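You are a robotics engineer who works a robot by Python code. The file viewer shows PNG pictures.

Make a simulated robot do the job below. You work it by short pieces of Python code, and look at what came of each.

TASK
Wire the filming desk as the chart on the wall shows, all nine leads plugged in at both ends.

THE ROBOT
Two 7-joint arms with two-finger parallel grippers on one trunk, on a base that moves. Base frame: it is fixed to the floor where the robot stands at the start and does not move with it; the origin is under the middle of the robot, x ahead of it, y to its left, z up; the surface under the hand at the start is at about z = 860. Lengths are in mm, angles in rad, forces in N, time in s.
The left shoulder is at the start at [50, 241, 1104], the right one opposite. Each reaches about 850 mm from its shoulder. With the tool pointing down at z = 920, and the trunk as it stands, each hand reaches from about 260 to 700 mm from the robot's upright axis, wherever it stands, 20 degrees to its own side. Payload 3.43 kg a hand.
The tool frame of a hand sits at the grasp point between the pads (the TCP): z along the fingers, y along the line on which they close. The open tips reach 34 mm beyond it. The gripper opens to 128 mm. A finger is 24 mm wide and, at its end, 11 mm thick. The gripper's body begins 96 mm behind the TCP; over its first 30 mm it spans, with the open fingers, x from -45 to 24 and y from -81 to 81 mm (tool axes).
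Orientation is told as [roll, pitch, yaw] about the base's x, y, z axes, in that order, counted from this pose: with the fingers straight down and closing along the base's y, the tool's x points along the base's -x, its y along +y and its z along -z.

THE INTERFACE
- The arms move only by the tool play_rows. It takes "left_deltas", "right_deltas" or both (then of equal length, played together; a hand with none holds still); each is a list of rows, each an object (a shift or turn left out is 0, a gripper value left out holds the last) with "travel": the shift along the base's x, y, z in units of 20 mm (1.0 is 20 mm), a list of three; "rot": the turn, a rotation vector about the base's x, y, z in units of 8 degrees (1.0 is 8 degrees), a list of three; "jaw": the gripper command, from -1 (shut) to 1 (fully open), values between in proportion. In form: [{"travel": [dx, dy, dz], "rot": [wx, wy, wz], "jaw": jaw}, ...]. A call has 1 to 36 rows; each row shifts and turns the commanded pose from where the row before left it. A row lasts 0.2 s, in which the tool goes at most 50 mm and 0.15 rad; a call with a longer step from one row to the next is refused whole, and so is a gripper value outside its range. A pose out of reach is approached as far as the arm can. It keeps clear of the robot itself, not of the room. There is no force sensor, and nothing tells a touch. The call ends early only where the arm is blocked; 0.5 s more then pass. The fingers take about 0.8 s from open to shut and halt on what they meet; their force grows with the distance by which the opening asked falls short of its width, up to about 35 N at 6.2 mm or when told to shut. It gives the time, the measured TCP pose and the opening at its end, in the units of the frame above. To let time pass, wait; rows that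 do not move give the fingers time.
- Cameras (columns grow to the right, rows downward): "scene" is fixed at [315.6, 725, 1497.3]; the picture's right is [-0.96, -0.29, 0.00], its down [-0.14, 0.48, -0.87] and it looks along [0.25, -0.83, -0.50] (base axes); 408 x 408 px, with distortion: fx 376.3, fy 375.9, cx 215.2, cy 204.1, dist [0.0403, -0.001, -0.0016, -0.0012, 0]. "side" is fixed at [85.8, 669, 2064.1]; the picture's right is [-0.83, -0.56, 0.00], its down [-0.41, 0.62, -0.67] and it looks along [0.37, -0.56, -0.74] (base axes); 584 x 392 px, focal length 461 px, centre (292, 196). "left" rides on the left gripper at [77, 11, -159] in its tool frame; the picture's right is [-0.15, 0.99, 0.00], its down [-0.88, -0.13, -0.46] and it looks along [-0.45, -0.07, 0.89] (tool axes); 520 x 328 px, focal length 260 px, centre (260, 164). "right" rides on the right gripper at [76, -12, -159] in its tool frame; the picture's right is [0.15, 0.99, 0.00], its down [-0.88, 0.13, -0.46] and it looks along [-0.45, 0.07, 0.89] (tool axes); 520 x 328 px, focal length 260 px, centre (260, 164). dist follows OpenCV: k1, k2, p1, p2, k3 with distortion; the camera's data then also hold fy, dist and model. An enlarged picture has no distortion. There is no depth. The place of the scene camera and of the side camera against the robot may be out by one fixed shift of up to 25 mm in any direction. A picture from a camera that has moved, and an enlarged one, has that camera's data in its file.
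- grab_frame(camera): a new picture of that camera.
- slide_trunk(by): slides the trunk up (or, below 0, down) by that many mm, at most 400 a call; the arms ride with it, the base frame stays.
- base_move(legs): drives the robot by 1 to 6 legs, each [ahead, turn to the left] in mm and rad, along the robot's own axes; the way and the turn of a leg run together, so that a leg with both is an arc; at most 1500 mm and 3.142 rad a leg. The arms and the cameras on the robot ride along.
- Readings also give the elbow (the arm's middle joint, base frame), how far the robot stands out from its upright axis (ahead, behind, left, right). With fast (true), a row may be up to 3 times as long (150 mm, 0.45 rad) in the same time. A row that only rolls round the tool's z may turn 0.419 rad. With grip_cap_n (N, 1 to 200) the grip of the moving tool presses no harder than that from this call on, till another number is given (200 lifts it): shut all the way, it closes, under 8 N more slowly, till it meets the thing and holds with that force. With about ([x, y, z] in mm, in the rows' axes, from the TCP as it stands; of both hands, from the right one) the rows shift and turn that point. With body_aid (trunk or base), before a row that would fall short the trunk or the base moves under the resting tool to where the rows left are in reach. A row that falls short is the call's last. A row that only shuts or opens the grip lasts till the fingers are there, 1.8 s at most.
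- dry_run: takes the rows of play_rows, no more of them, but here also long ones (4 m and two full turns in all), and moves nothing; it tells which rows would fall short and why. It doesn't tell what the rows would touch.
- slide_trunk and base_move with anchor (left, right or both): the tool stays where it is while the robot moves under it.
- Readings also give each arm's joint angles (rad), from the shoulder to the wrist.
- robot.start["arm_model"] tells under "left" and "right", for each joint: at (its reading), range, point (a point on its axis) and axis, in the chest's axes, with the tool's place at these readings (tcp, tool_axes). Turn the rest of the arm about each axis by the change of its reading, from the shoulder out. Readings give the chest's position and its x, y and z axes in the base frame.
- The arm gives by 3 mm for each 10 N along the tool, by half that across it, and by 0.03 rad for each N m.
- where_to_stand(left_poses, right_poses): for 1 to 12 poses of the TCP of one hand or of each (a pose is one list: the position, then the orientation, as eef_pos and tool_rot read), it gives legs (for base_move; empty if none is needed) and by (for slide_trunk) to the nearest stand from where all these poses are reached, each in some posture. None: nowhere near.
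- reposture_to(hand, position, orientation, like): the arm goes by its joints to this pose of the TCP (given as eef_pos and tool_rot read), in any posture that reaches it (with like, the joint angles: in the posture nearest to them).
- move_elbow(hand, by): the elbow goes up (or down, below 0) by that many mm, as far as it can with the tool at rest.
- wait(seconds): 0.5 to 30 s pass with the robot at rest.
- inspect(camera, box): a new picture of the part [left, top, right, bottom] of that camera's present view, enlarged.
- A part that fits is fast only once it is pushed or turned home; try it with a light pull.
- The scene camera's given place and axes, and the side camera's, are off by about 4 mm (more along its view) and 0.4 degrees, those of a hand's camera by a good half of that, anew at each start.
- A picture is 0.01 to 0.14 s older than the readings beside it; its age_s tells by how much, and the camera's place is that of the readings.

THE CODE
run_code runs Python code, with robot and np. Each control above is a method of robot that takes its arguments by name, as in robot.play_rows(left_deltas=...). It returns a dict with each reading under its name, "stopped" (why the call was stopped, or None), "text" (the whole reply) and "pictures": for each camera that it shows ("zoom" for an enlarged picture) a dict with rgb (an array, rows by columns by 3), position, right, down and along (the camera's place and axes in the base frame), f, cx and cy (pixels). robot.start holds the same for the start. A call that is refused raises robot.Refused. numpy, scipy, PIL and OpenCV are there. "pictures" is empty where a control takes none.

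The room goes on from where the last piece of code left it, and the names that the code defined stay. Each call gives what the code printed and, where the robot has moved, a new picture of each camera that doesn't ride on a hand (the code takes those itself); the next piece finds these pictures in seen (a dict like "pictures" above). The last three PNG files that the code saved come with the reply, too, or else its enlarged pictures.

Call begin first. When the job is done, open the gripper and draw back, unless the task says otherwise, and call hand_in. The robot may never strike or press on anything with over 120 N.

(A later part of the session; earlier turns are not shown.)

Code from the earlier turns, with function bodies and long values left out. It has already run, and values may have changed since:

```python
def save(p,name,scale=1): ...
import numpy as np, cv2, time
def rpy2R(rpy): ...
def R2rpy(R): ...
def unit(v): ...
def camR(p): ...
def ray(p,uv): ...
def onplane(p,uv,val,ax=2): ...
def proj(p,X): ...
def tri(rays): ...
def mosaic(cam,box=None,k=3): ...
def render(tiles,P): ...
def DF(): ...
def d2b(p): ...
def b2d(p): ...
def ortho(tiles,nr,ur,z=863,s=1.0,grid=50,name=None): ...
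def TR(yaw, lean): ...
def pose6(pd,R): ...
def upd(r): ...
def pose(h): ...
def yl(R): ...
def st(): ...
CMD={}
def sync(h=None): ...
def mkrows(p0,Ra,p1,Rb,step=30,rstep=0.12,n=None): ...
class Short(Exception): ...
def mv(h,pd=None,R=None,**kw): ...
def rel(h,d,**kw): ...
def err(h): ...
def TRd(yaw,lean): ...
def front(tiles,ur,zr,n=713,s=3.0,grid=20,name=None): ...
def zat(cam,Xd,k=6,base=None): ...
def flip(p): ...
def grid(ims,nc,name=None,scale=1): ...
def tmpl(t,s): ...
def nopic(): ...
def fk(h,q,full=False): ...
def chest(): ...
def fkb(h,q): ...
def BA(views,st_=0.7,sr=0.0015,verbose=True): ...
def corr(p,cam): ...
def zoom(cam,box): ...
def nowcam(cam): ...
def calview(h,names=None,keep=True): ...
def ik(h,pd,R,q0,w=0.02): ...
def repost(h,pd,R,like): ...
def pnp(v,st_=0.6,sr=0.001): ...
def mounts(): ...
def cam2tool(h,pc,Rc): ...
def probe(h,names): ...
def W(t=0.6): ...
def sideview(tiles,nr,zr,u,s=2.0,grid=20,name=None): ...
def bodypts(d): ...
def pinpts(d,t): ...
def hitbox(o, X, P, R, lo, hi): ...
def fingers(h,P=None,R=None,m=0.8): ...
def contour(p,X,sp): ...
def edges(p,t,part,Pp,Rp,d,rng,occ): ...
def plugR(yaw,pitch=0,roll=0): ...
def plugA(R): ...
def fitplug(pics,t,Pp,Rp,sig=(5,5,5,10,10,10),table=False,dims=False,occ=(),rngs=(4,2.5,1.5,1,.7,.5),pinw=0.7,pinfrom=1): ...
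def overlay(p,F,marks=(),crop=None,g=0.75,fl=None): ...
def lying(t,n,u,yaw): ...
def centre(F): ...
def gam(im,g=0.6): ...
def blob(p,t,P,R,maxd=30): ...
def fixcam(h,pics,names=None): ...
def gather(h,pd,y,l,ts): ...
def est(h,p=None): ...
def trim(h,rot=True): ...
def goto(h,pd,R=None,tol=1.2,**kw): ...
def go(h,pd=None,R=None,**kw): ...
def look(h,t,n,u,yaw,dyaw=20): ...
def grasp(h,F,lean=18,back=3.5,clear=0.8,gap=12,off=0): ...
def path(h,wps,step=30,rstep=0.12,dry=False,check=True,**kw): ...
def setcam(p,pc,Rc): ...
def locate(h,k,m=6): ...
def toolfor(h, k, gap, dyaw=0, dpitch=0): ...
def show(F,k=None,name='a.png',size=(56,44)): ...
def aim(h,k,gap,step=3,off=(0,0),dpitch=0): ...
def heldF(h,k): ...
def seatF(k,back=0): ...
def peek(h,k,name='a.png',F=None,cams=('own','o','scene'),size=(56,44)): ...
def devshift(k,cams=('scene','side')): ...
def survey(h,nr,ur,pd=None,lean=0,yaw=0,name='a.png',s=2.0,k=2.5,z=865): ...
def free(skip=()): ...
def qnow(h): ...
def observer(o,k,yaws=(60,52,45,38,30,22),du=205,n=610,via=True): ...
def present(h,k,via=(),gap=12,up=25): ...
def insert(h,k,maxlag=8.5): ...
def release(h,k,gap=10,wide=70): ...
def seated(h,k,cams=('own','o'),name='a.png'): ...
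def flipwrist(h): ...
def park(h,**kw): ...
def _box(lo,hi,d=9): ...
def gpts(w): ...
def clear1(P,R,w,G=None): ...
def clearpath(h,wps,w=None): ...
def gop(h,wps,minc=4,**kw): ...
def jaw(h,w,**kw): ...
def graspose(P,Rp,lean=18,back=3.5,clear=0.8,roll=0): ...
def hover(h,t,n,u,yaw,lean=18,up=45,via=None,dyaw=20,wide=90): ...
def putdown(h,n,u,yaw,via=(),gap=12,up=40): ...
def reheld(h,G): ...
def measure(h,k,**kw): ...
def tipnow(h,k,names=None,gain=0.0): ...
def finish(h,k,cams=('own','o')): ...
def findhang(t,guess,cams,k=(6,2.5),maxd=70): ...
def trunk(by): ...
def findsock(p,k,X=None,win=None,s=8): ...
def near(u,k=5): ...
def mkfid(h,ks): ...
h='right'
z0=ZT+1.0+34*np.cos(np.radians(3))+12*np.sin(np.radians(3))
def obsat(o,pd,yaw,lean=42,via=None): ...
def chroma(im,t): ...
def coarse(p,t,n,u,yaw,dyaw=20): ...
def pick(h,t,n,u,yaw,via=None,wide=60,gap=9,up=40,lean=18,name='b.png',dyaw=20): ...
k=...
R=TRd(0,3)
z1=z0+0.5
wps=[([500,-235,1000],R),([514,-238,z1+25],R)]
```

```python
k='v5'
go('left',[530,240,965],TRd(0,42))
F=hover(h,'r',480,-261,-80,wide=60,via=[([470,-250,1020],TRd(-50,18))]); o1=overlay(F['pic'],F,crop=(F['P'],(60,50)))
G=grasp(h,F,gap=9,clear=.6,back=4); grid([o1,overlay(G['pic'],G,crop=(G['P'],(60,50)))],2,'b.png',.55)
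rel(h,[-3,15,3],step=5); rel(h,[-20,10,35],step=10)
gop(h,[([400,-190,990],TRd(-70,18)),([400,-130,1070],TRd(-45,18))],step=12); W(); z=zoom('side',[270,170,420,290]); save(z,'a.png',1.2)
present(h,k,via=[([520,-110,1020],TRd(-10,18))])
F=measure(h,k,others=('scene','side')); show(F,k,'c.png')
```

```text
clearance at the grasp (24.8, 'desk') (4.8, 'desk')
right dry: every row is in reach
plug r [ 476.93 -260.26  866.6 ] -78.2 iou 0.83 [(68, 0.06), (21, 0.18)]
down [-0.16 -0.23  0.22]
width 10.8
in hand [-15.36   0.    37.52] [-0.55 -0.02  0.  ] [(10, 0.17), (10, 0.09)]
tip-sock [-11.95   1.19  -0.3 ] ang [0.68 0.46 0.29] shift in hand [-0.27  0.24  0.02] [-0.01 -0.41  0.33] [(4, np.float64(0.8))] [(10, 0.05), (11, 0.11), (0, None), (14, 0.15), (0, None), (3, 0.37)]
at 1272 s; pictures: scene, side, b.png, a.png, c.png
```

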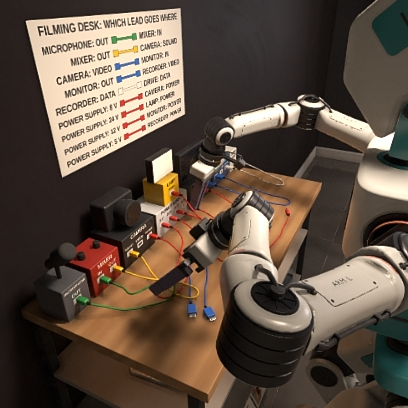

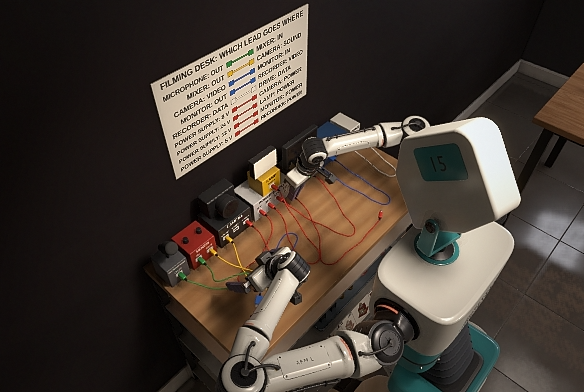

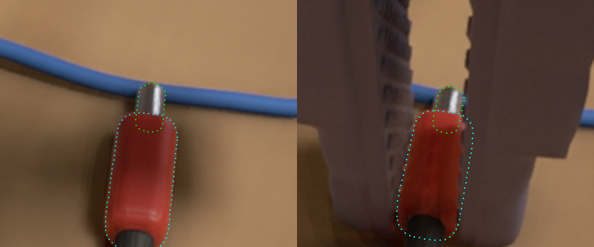

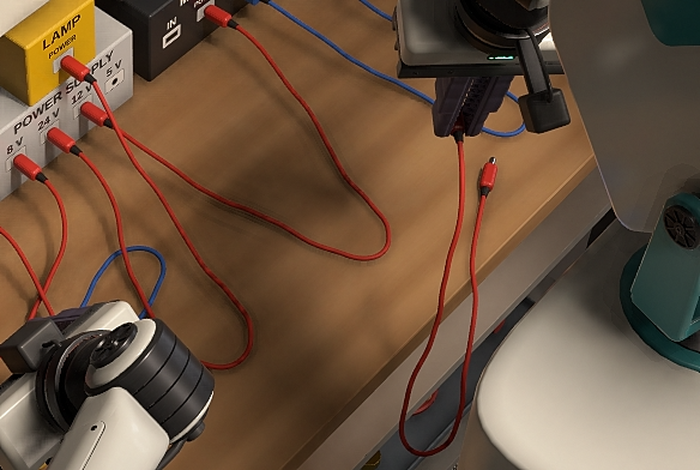

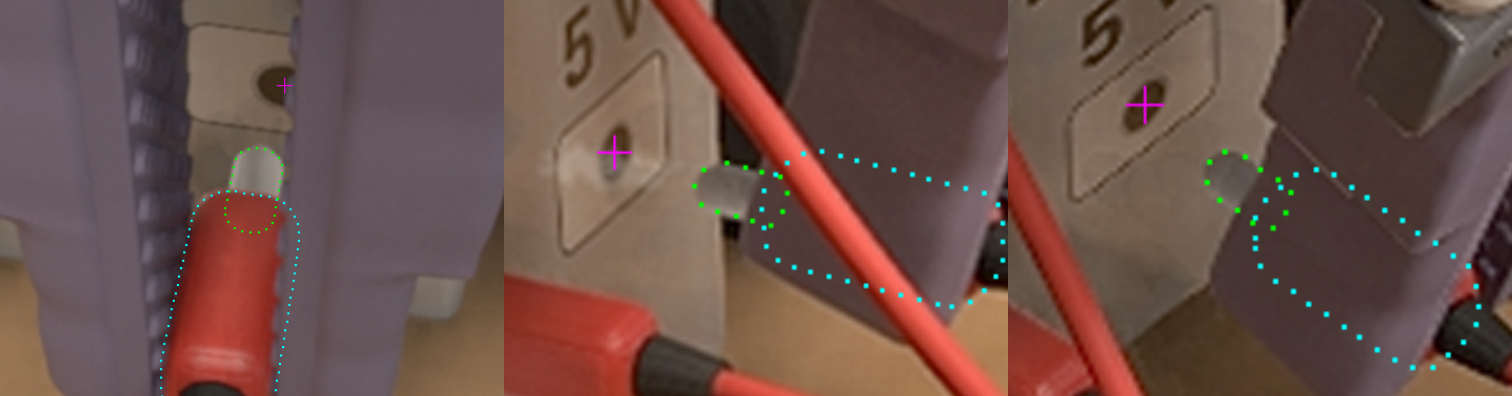

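```python
if insert(h,k):
    release(h,k,wide=34); seated(h,k,('own','scene'))
    gop(h,[([590,-130,1010],TRd(0,15)),([500,-200,1060],TRd(0,8))]); im=survey('right',(350,620),(-400,0),pd=[440,-200,1100],lean=4,s=1.8,name='b.png')
else: peek(h,k,cams=('own','scene'))
```

```text
(-7.0 -1.2 0.8|0.0|6) (-4.5 -0.0 -0.2|-0.3|6) (-1.4 0.4 0.8|0.2|6) (-4.4 -0.2 -0.2|-0.2|6) (-1.4 0.4 -0.4|0.2|6 !2.3) (0.3 0.1 0.0|-1.2|6) (1.2 0.1 0.0|-2.3|6) (2.6 0.1 0.0|-2.8|6 !2.1) (3.7 0.1 0.1|-3.6|6) (4.8 0.1 0.1|-5.4|6) (7.7 0.1 -0.0|-4.5|6) (9.1 0.1 -0.0|-5.1|6) (9.1 0.1 -0.1|-6.9|6) (9.1 0.1 0.0|1.4|6) (9.1 0.1 0.0|-0.6|6) home 9.13 of 9.35 holds
v5 seat [-0.22  0.02  0.04] [ 0.58 -1.32  0.07] [(64, 0.04), (54, 0.08)]
at 1301 s; pictures: scene, side, a.png, b.png
```

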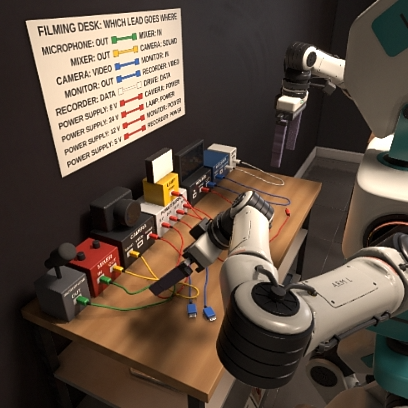

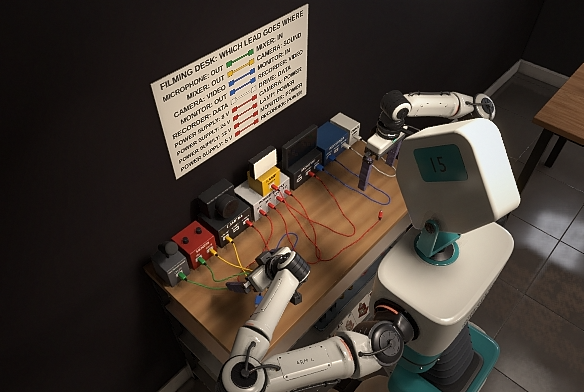

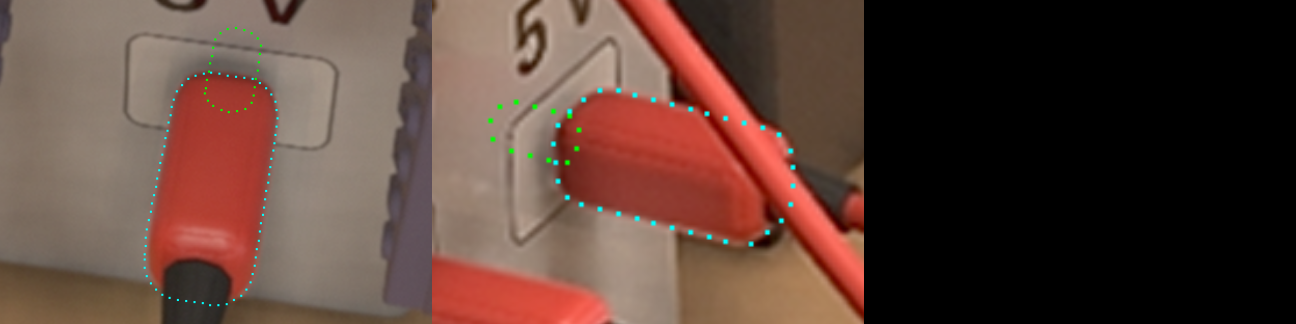

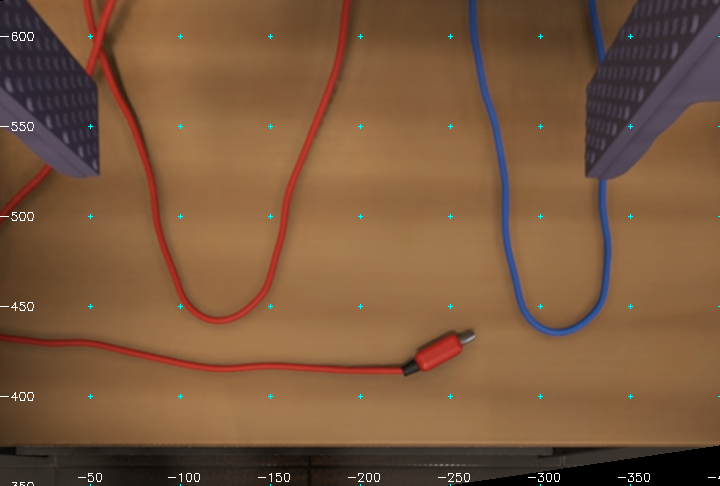

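```python
k='recpow'
G=pick(h,'r',425,-243,-62,via=[([440,-230,1020],TRd(-40,18))])
present(h,k,via=[([440,-250,1060],TRd(-50,18)),([520,-340,1050],TRd(-20,18))])
F=measure(h,k,others=('scene','side')); show(F,k,'c.png')
```

```text
clearance at the grasp (24.8, 'desk') (4.8, 'desk')
right dry: every row is in reach
plug r [ 423.28 -242.69  866.6 ] -62.3 iou 0.83 [(68, 0.06), (21, 0.28)]
down [ 0.9   0.06 -0.61]
width 11.0
in hand [-16.    -0.15  36.62] [-1.02 -0.01  0.  ] [(11, 0.07), (10, 0.05)]
tip-sock [-12.05  -0.15  -2.07] ang [-0.03  0.33 -0.02] shift in hand [ 1.61  0.37 -1.53] [ 0.01 -0.27  0.06] [(3, np.float64(1.4))] [(11, 0.27), (10, 0.1), (3, 0.12), (13, 0.42), (0, None), (13, 0.12)]
at 1320 s; pictures: scene, side, b.png, c.png
```

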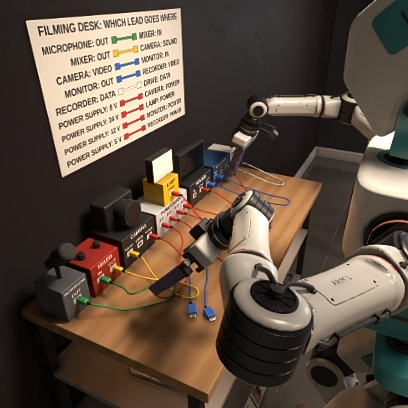

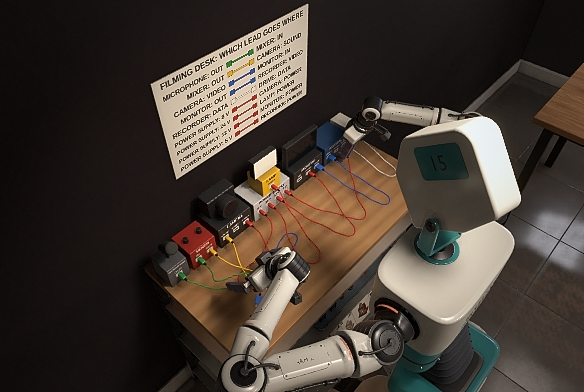

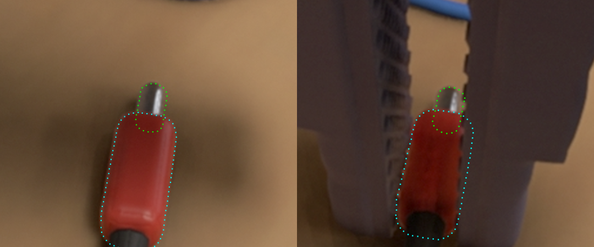

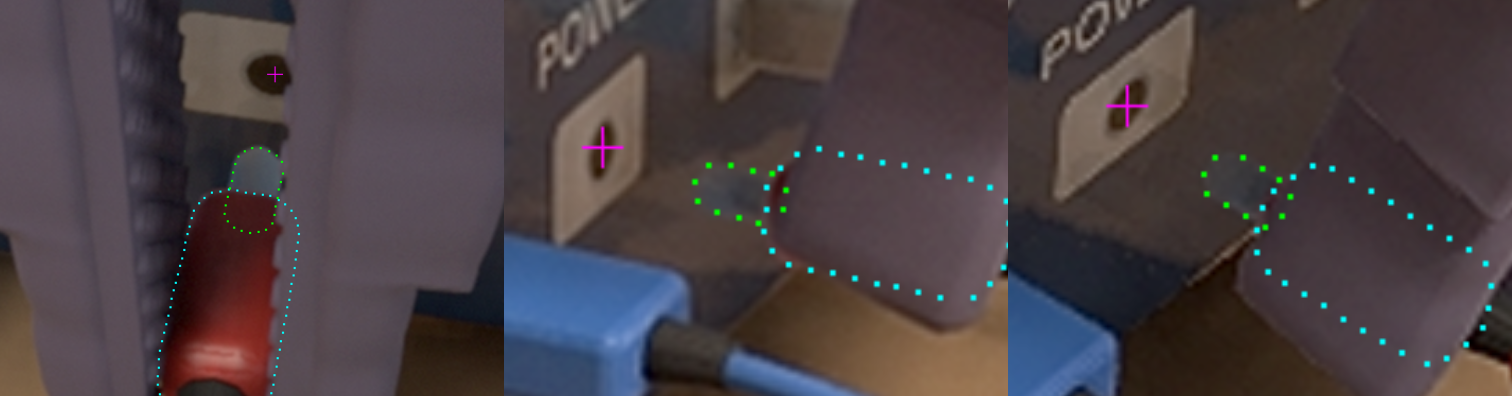

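```python
if insert(h,k):
    release(h,k,wide=50); seated(h,k,('own','scene')); park(h)
    h='left'; go(h,[500,200,1060],TRd(0,15)); im=survey('left',(370,730),(-220,380),pd=[470,130,1130],lean=6,s=2.1,name='b.png')
else: peek(h,k,cams=('own','scene'))
```

```text
(-7.3 0.2 1.0|-0.3|4) (-3.7 0.2 0.8|0.4|4) (-2.0 1.2 -0.2|-0.6|4) (-3.4 0.5 -0.7|0.8|4 !2.1) (-1.4 -0.2 -0.2|0.1|4) (1.1 0.0 -0.1|-0.3|4 !2.2) (2.3 0.0 -0.3|-1.0|4 !2.7) (2.9 0.0 -0.1|-2.4|4 !2.2) (4.2 -0.0 -0.1|-3.0|4) (5.3 0.0 -0.2|-4.6|4 !2.2) (8.1 0.0 -0.3|-3.9|4 !2.5) (9.3 0.0 -0.2|-4.7|4) (9.3 0.1 -0.2|-6.4|4) (9.3 0.1 -0.1|1.5|4) (9.3 0.0 -0.2|-0.3|4 !2.1) home 9.27 of 9.35 holds
recpow seat [-0.3  -0.13  0.07] [ 0.91 -1.55 -1.37] [(64, 0.06), (50, 0.13)]
at 1350 s; pictures: scene, side, a.png, b.png
```

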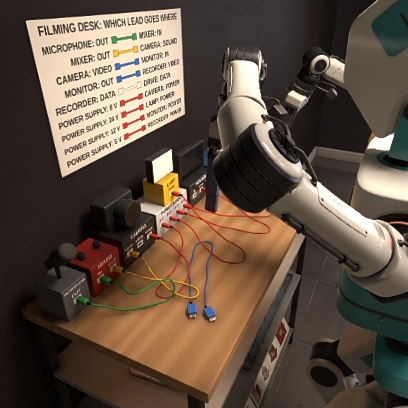

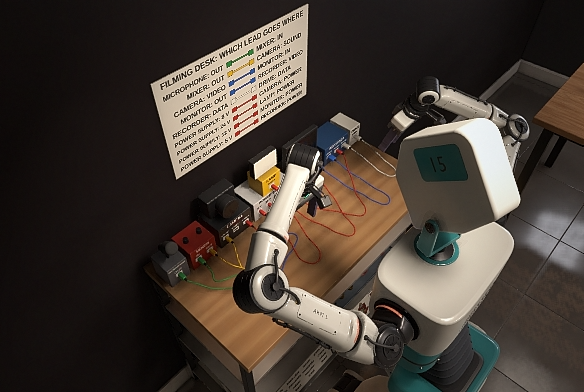

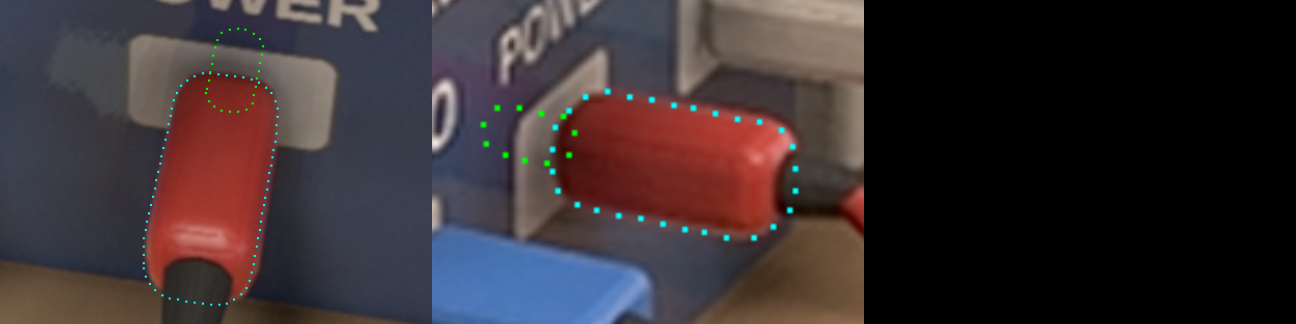

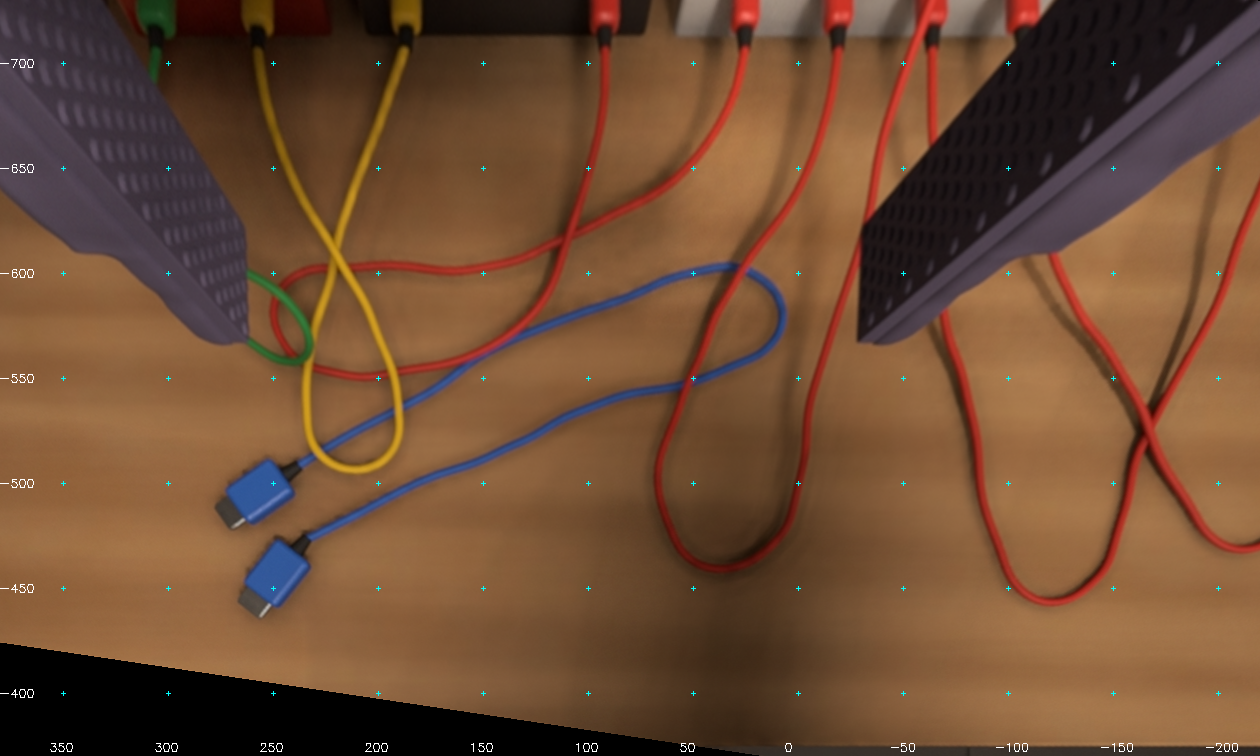

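```python
G=pick(h,'b',496,256,125,via=[([480,220,1040],TRd(70,15))],wide=50,gap=8,up=25)
gop(h,[([470,300,940],None),([450,385,950],TRd(110,18))],step=8,rstep=.05); W(); st()
save(zoom('side',[190,200,350,350]),'a.png',1.3)
```

```text
clearance at the grasp (24.8, 'desk') (4.8, 'desk')
left dry: every row is in reach
plug b [497.26 255.37 866.17] 125.0 iou 0.89 [(92, 0.24), (37, 0.03)]
Traceback (most recent call last):
  File "code91", line 2, in <module>
    G=pick(h,'b',496,256,125,via=[([480,220,1040],TRd(70,15))],wide=50,gap=8,up=25)
Short: poor fit
at 1356 s; pictures: scene, side, b.png
```

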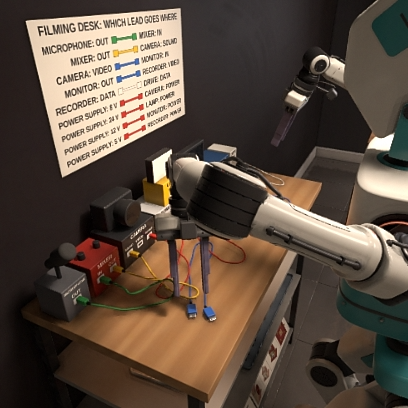

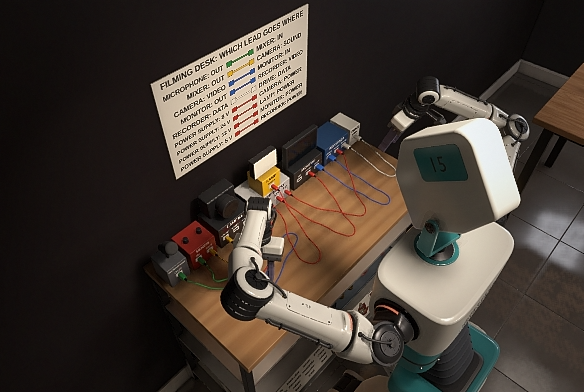

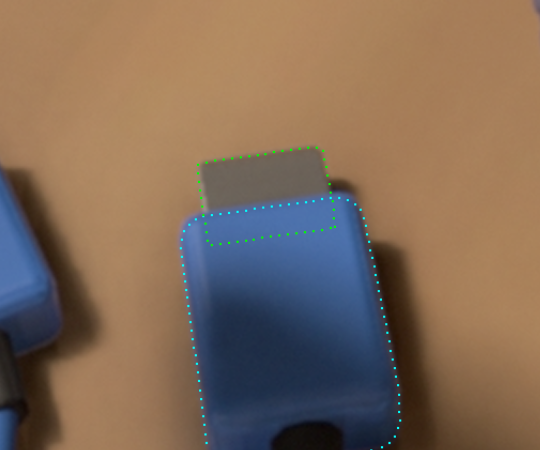

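```python
F=look(h,'b',497,255,125); G=grasp(h,F,gap=6,clear=.6,back=4,off=-.5); save(overlay(G['pic'],G,crop=(G['P'],(60,50))),'b.png',.55); rel(h,[0,0,25],step=8)
gop(h,[([475,300,940],None),([460,385,950],TRd(110,18))],step=8,rstep=.05); W(); st()
save(zoom('side',[190,200,350,350]),'a.png',1.3)
```

```text
plug b [497.26 255.38 866.18] 124.4 iou 0.89 [(92, 0.21), (37, 0.06)]
down [ 1.35  0.31 -0.25]
width 18.8
in hand [-17.61  -0.7   38.72] [-1.13 -0.02  0.  ] [(29, 0.04), (34, 0.02)]
left d [460.02 383.8  950.4 ] yaw,lean,roll [110.07  18.33   0.  ] w 18.8 q [ 2.33  1.08 -2.26  1.97 -1.4   1.74 -0.47] elb [ 256.  506. 1207.]
right d [ 500.58 -361.23 1079.9 ] yaw,lean,roll [-0.05 19.88 -0.16] w 49.6 q [ 2.22  1.28 -1.63  1.96  1.74 -1.75  0.69] elb [ 215. -535. 1167.]
clock 1369.3 chest [78.6, -12.6, 1102.8] base [76.8, -10.7, -0.16] stopped None
at 1369 s; pictures: scene, side, b.png, a.png
```

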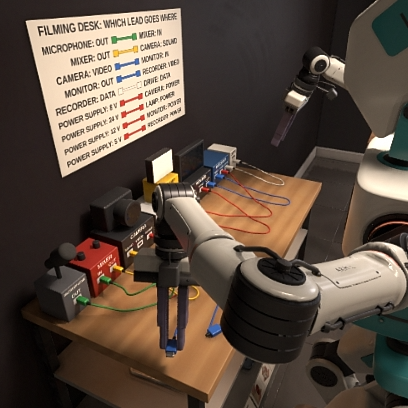

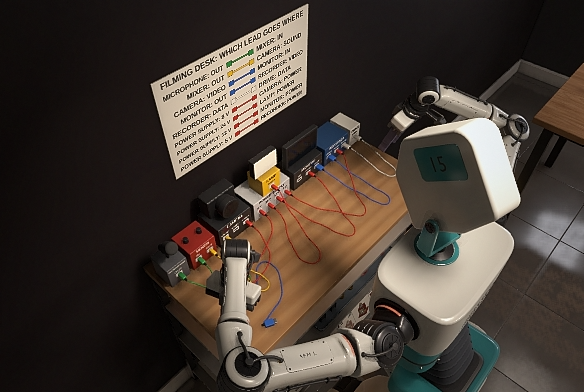

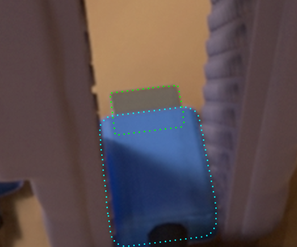

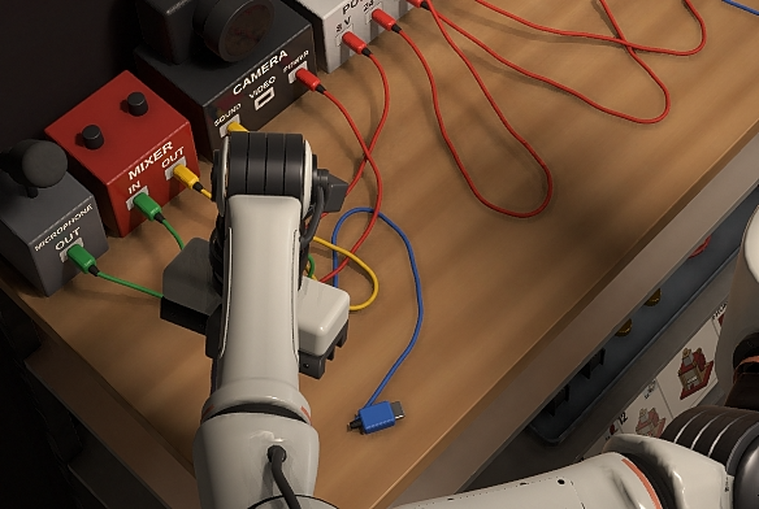

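```python
jaw('right',128); wps=[([480,-100,1080],TRd(45,25)),([470,60,1040],TRd(75,25))]
if path('right',wps,dry=True): gop('right',wps); W()
save(flip(nowcam('right')),'b.png',1.5)
im=survey('right',(370,680),(80,410),s=2.6,name='a.png',k=3,z=868)
```

```text
right dry: every row is in reach
at 1375 s; pictures: scene, side, b.png, a.png
```

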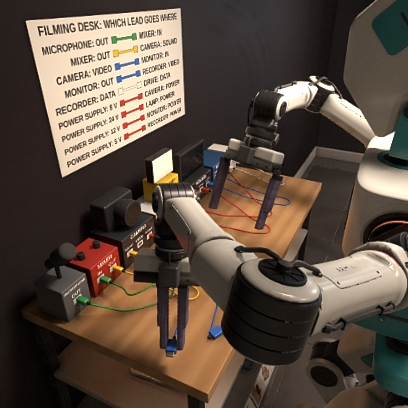

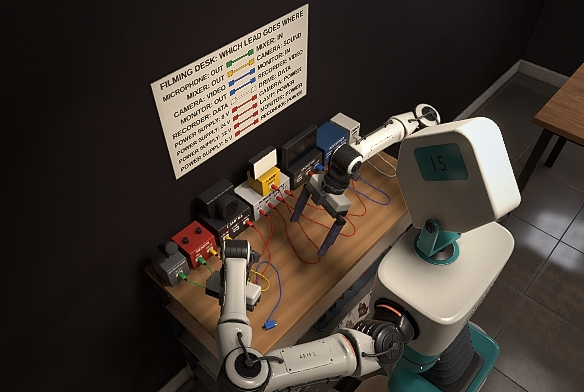

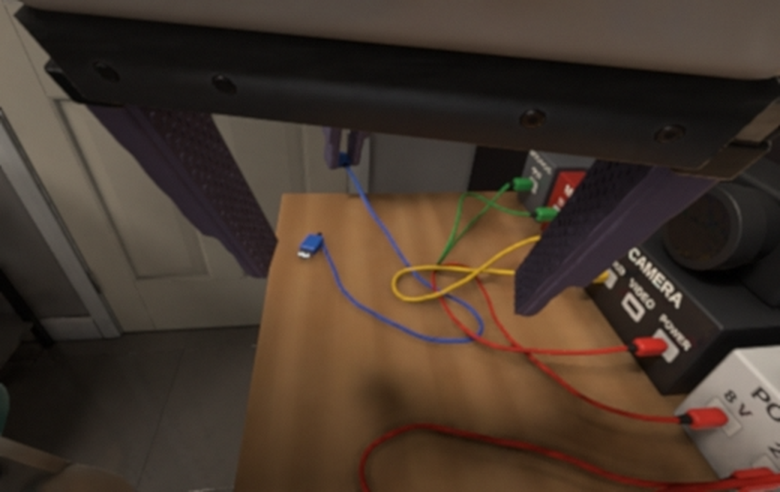

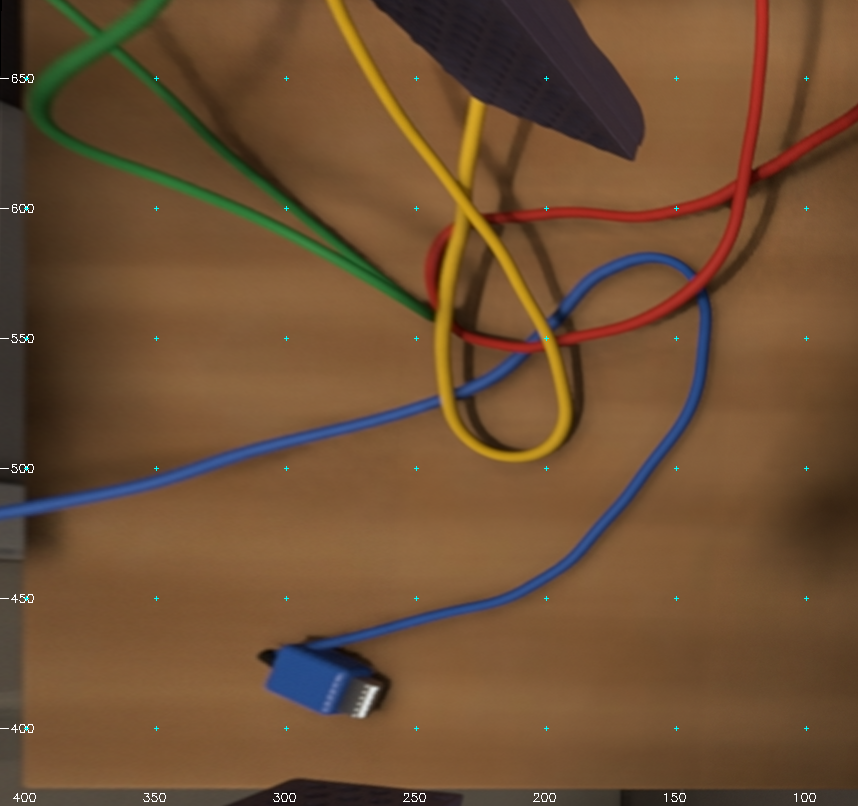

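```python
go('right',[470,-20,1060],TRd(70,25))
gop(h,[([400,370,1010],TRd(110,18))],step=8); W(); a=flip(zat('right',[500,230,880],1.7))
gop(h,[([380,300,1090],TRd(90,18))],step=8,rstep=.05); W(); b=flip(zat('right',[500,230,900],1.7))
grid([a,b],2,'a.png',1.4); st()
```

```text
left d [ 381.39  300.47 1090.6 ] yaw,lean,roll [90.08 18.11 -0.16] w 18.8 q [ 2.63  0.96 -1.99  2.14 -1.    1.96 -0.51] elb [ 230.  485. 1268.]
right d [ 470.3   -19.26 1056.6 ] yaw,lean,roll [69.87 25.27 -0.21] w 127.8 q [ 1.99  0.6  -1.48  1.97  1.93 -1.3   0.2 ] elb [ 373. -401. 1214.]
clock 1383.3 chest [76.9, -12.4, 1104.5] base [76.8, -10.7, -0.16] stopped None
at 1383 s; pictures: scene, side, a.png
```

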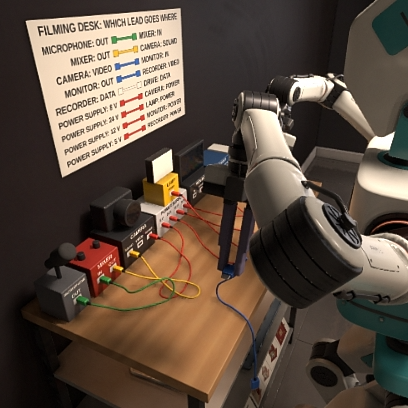

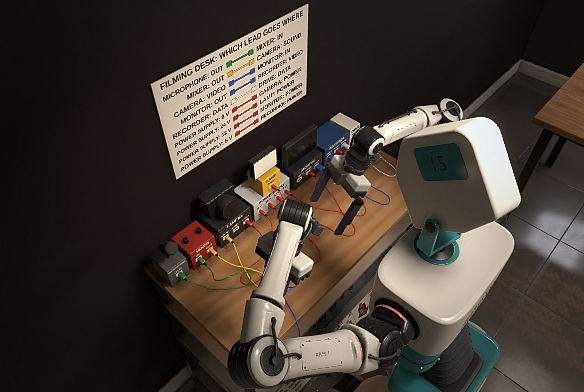

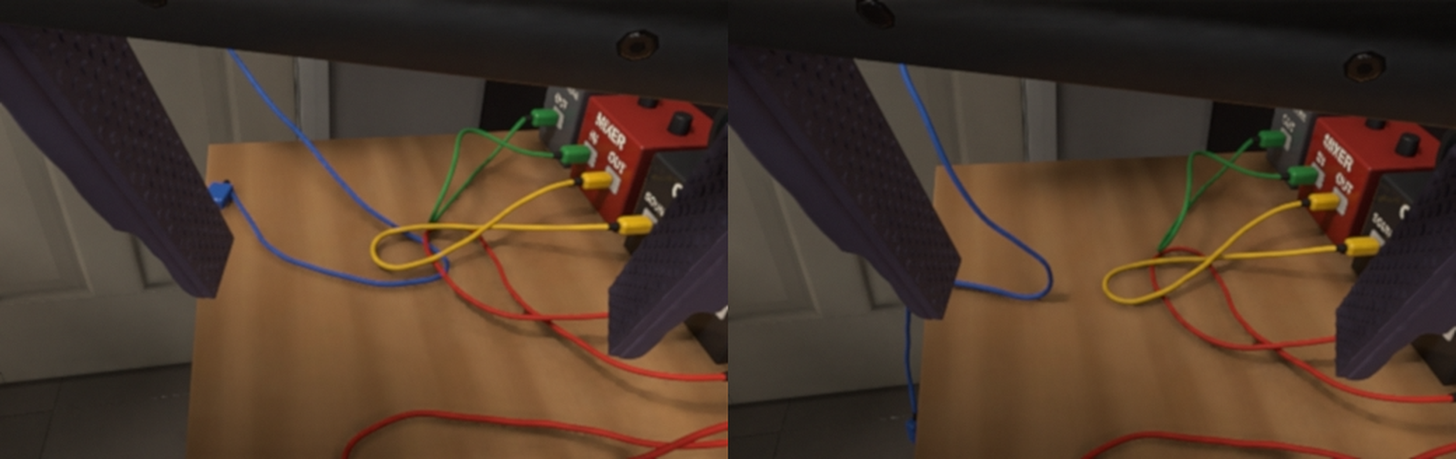

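```python
go('right',[500,-200,1080],TRd(40,25))
wps=[([420,320,1200],TRd(55,40)),([450,320,1330],TRd(15,65)),([465,330,1460],TRd(-20,80))]
if path(h,wps+[([470,340,1440],TRd(-55,80))],dry=True) or path(h,wps,dry=True):
    gop(h,wps,step=7,rstep=.04); W(15); st()
    print(findhang('b',[470,330,920],('scene','right'),k=(4,3),maxd=90))
    grid([zat('scene',[470,330,920],4),flip(zat('right',[470,330,920],4))],2,'a.png',1.2)
```

```text
left dry: left hand would fall short: row 4 (row 4: joint 7 at its end (1 is at the shoulder); short by 9.0 mm and 0.314 rad; another posture of the arm reaches the last pose; with body_aid the robot looks for a place from which the rows are in reach)
left dry: every row is in reach
left d [ 464.63  329.75 1459.  ] yaw,lean,roll [-19.94  80.04   0.04] w 18.8 q [ 2.57  1.18 -1.2   1.65 -1.41  1.45 -2.78] elb [ 199.  518. 1223.]
right d [ 497.73 -200.09 1081.6 ] yaw,lean,roll [39.87 25.27 -0.16] w 127.8 q [ 2.1   1.07 -1.52  2.06  1.9  -1.48  0.36] elb [ 273. -504. 1188.]
clock 1413.5 chest [77.9, -12.9, 1105.3] base [76.8, -10.7, -0.16] stopped None
(array([468.  , 345.99, 927.15]), [7.56, 7.56])
at 1413 s; pictures: scene, side, a.png
```

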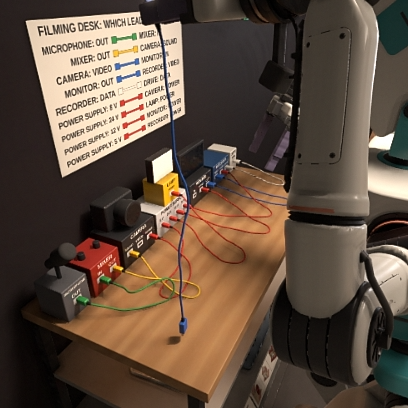

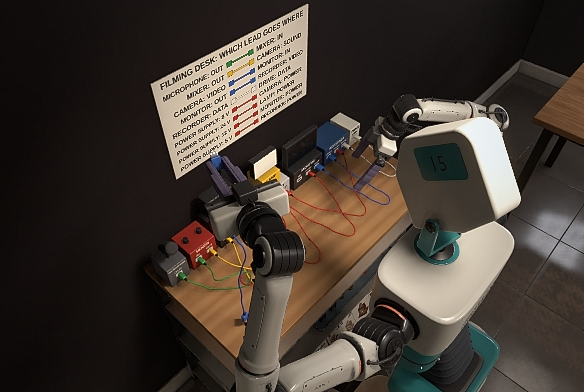

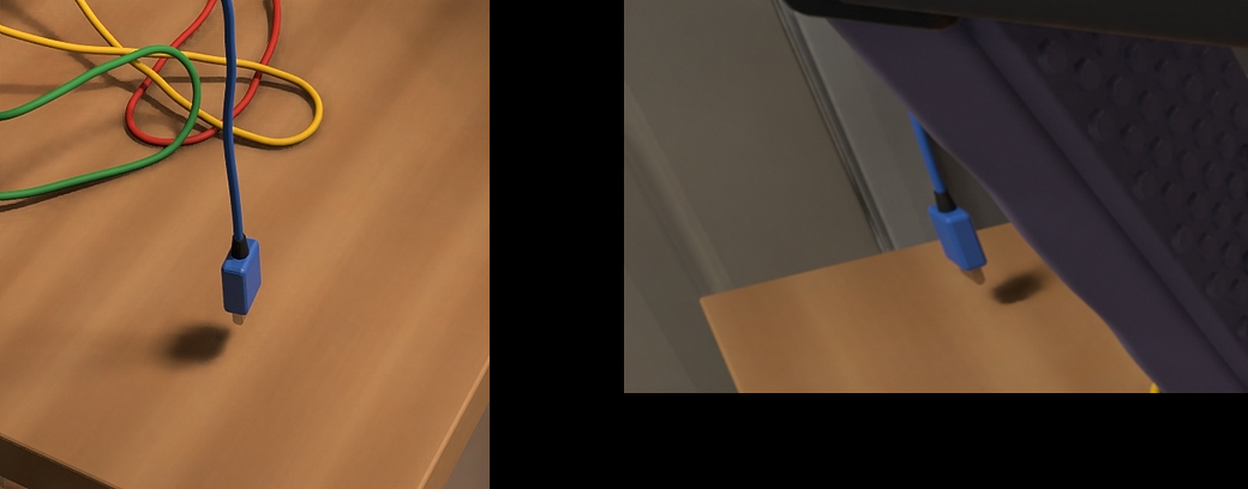

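```python
wps=[([440,355,1450],TRd(-24,80))]
if path(h,wps,dry=True): gop(h,wps,step=3,rstep=.02)
W(20)
for i in range(3):
    W(.5); r=findhang('b',[445,355,900],('scene','side'),k=(5,5),maxd=50); print(r)
grid([zat('scene',[445,355,900],5),zat('side',[445,355,900],6)],2,'a.png',1.0); st()
```

```text
left dry: every row is in reach
(array([453.28, 352.59, 897.64]), [0.47, 0.47])
(array([453.26, 352.63, 897.68]), [0.51, 0.51])
(array([453.22, 352.68, 897.83]), [0.49, 0.49])
left d [ 438.69  354.8  1449.  ] yaw,lean,roll [-23.79  79.99   0.21] w 18.8 q [ 2.56  1.26 -1.15  1.63 -1.3   1.49 -2.89] elb [ 186.  531. 1202.]
right d [ 497.73 -200.09 1081.6 ] yaw,lean,roll [39.87 25.27 -0.16] w 127.8 q [ 2.1   1.07 -1.52  2.06  1.9  -1.48  0.36] elb [ 273. -504. 1188.]
clock 1437.8 chest [77.9, -12.9, 1105.3] base [76.8, -10.7, -0.16] stopped None
at 1438 s; pictures: scene, side, a.png
```

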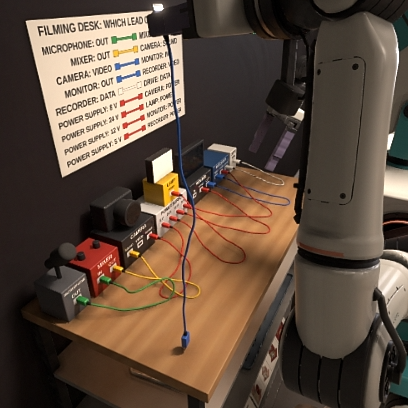

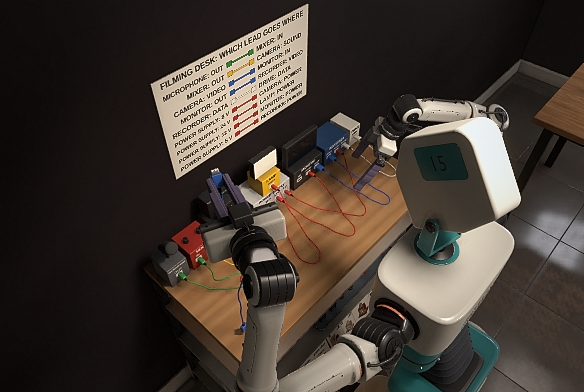

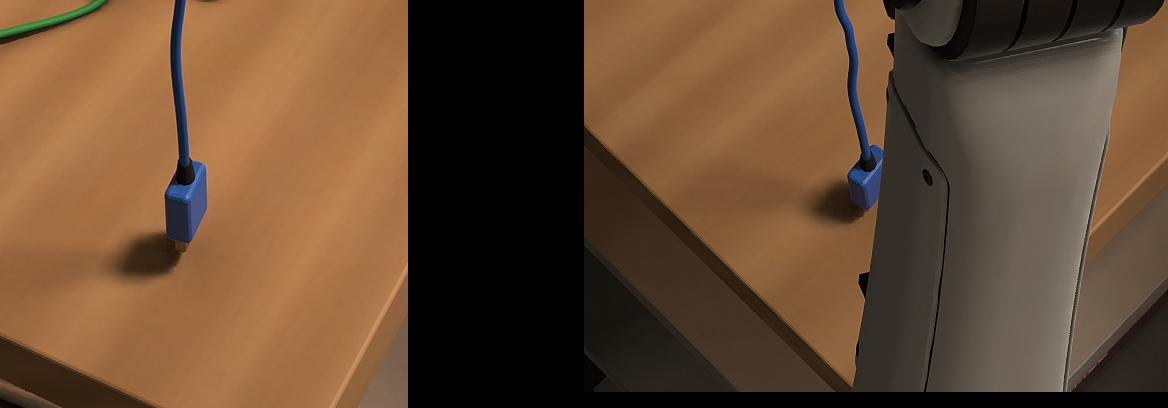

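```python
wps=[([440,355,1435],None),([470,345,1425],TRd(-25,80)),([505,333,1395],TRd(-27,78)),([530,310,1350],TRd(-30,72))]
if path(h,wps,dry=True):
    gop(h,wps,step=4,rstep=.02); W(1); st()
grid([zat('scene',[475,340,880],4),zat('side',[475,340,880],5)],2,'a.png',1.0)
```

```text
left dry: every row is in reach
left d [ 529.81  310.72 1349.1 ] yaw,lean,roll [-29.99  71.96   0.16] w 18.8 q [ 2.35  1.3  -1.31  1.75 -1.25  1.25 -2.97] elb [ 201.  533. 1177.]
right d [ 497.73 -200.09 1081.6 ] yaw,lean,roll [39.87 25.27 -0.16] w 127.8 q [ 2.1   1.06 -1.51  2.05  1.9  -1.49  0.36] elb [ 272. -502. 1186.]
clock 1447.7 chest [77.7, -12.4, 1100.9] base [76.8, -10.7, -0.16] stopped None
at 1448 s; pictures: scene, side, a.png
```

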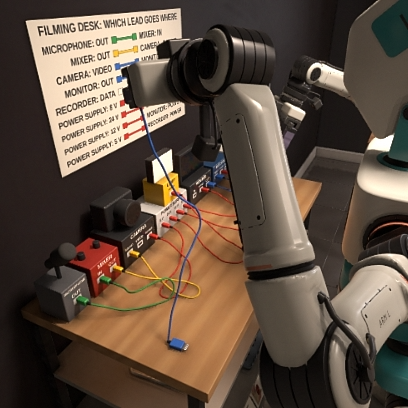

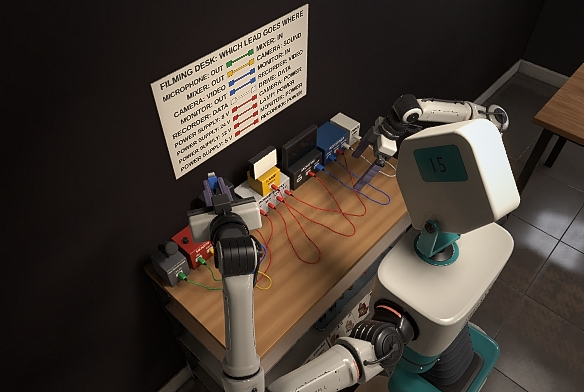

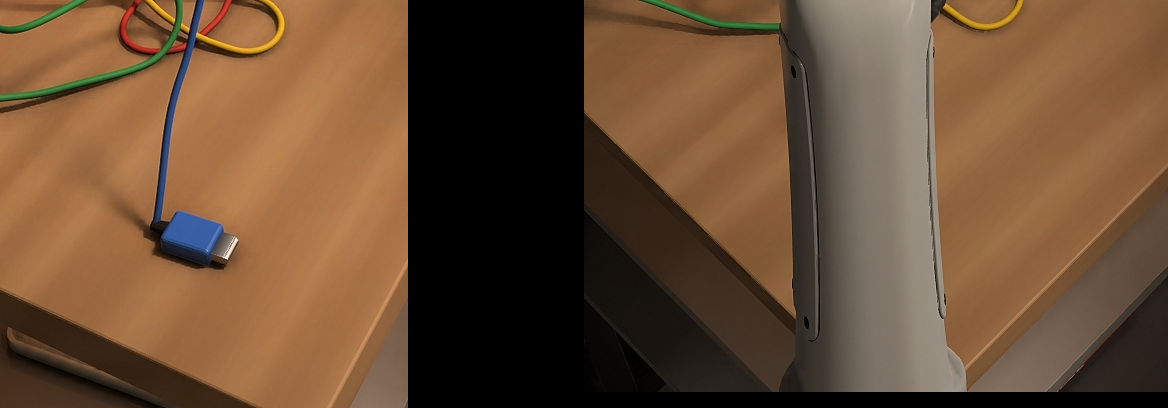

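```python
go('right',[490,-430,1100],TRd(0,20))
wps=[([510,150,1290],TRd(-35,60)),([470,-20,1150],TRd(-45,40)),([425,-110,1000],TRd(-55,22))]
if path(h,wps+[([405,-135,915],TRd(-58,18))],dry=True):
    gop(h,wps,step=10,rstep=.04); W(1); st()
save(zoom('scene',[130,190,310,370]),'a.png',1.6)
```

```text
left dry: every row is in reach
left d [ 422.87 -109.69  998.9 ] yaw,lean,roll [-55.03  22.06  -0.37] w 18.8 q [ 2.09  0.13 -1.64  1.91 -1.36  1.14 -2.3 ] elb [ 401.  262. 1253.]
right d [ 491.42 -427.38 1098.4 ] yaw,lean,roll [-0.03 19.94 -0.27] w 127.8 q [ 2.21  1.38 -1.55  1.84  1.71 -1.85  0.48] elb [ 191. -543. 1152.]
clock 1463.6 chest [79.5, -11.8, 1103.8] base [76.8, -10.7, -0.16] stopped None
at 1464 s; pictures: scene, side, a.png
```

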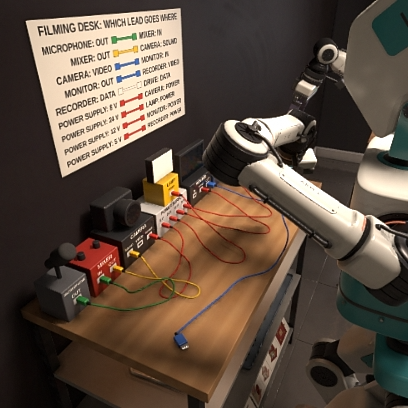

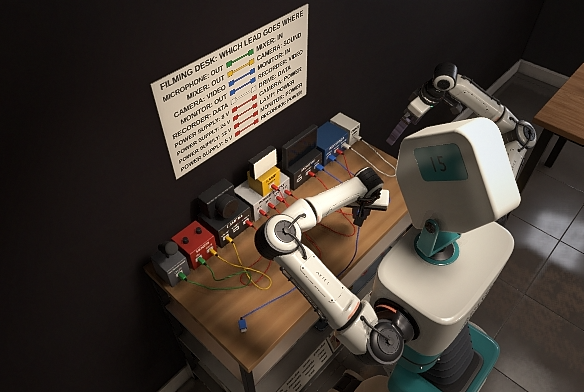

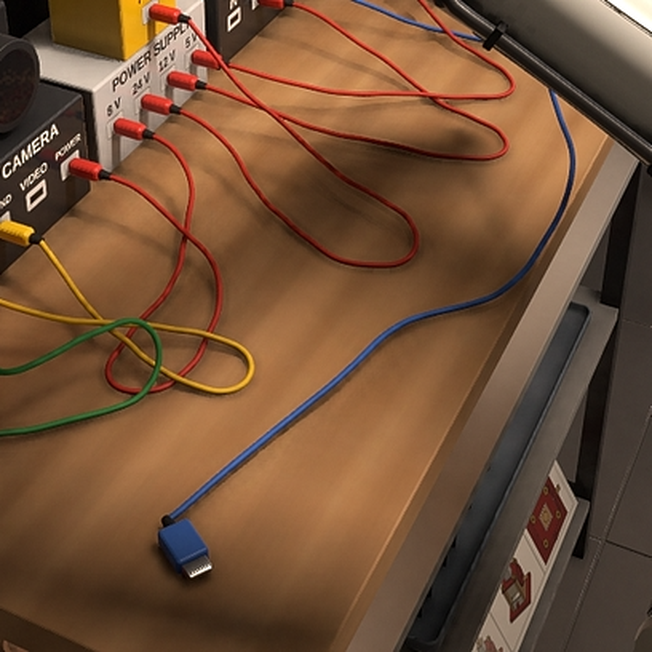

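```python
putdown(h,420,-160,-83,via=[([420,-135,950],TRd(-75,18))],gap=12,up=50)
gop(h,[([450,-20,1050],TRd(-50,22)),([480,300,1060],TRd(20,18))])
F=hover('right','b',420,-160,-83,wide=60,via=[([450,-230,1030],TRd(-45,18))],dyaw=40)
save(overlay(F['pic'],F,crop=(F['P'],(80,60))),'b.png',.6)
```

```text
clearance at the grasp (24.8, 'desk') (4.8, 'desk')
right dry: every row is in reach
plug b [ 419.65 -160.15  866.17] -84.4 iou 0.87 [(89, 0.16), (36, 0.12)]
at 1479 s; pictures: scene, side, b.png
```

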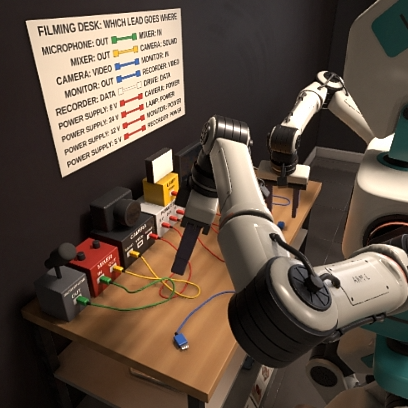

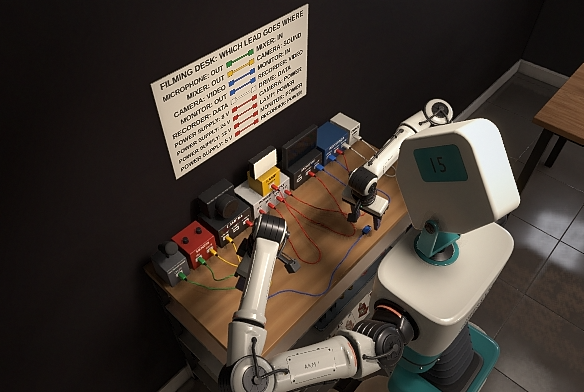

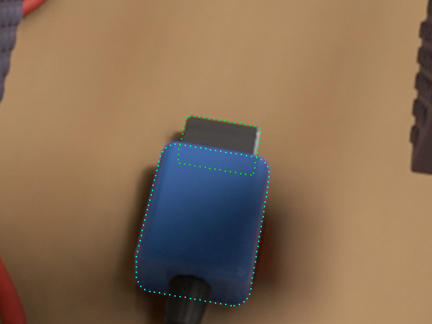

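```python
GR=grasp('right',F,gap=8,clear=.6,back=4); rel('right',[0,0,20],step=8)
sp=nowcam('scene'); c=b2d(onplane(sp,(181,341),866)); print(c)
F=hover('left','b',c[0],c[1],155,wide=60,via=[([480,330,1030],TRd(90,15))],dyaw=40); st()
save(overlay(F['pic'],F,crop=(F['P'],(80,70))),'b.png',.6)
```

```text
down [0.11 0.72 0.09]
width 19.0
in hand [-16.53   0.09  37.86] [ 0.15 -0.14 -0.01] [(30, 0.28), (33, 0.15)]
[473.73 339.55 866.  ]
clearance at the grasp (24.8, 'desk') (4.8, 'desk')
left dry: every row is in reach
plug b [475.5  338.94 866.19] 147.3 iou 0.87 [(92, 0.26), (37, 0.06)]
left d [483.15 334.31 944.6 ] yaw,lean,roll [154.91  18.11   0.27] w 60.0 q [ 2.17  0.9  -2.18  1.71 -1.15  1.72  0.23] elb [ 304.  473. 1209.]
right d [ 418.67 -149.03  917.3 ] yaw,lean,roll [-84.39  17.48  -0.16] w 19.0 q [ 2.16  0.42 -2.03  2.13  1.91 -1.45  2.98] elb [ 373. -351. 1259.]
clock 1493.0 chest [78.4, -12.7, 1103.7] base [76.8, -10.7, -0.16] stopped None
at 1493 s; pictures: scene, side, b.png
```

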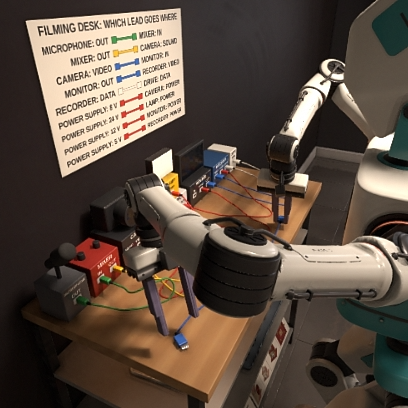

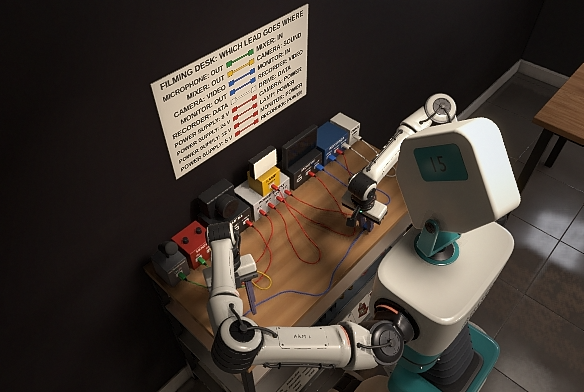

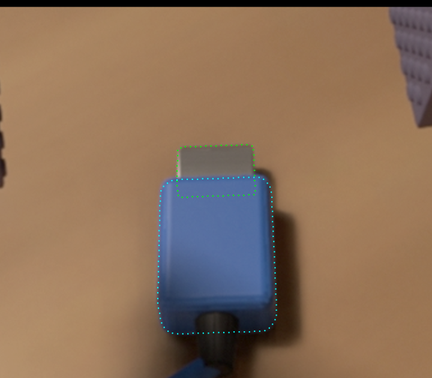

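```python
h='left';k='camvid'
G=grasp(h,F,gap=9,clear=.6,back=4); rel(h,[0,-8,35],step=8)
gop(h,[([480,270,1000],TRd(95,18))],step=12,rstep=.06)
gop('right',[([440,-180,980],TRd(-55,18))],step=12,rstep=.06)
present(h,k,via=[([540,190,1000],TRd(35,18))])
F=measure(h,k,others=('scene','side')); show(F,k,'c.png')
```

```text
down [-0.29  0.27  0.55]
width 19.0
in hand [-14.52  -0.37  37.79] [ 1.46 -0.01  0.  ] [(31, 0.28), (34, 0.04)]
tip-sock [-14.24  -0.39  -0.2 ] ang [-0.48  0.13  0.14] shift in hand [-0.51  0.1   0.67] [ 0.16 -0.2  -0.61] [(4, np.float64(1.0))] [(31, 0.08), (34, 0.02), (12, 0.16), (6, 0.43), (0, None), (0, None)]
at 1513 s; pictures: scene, side, c.png
```

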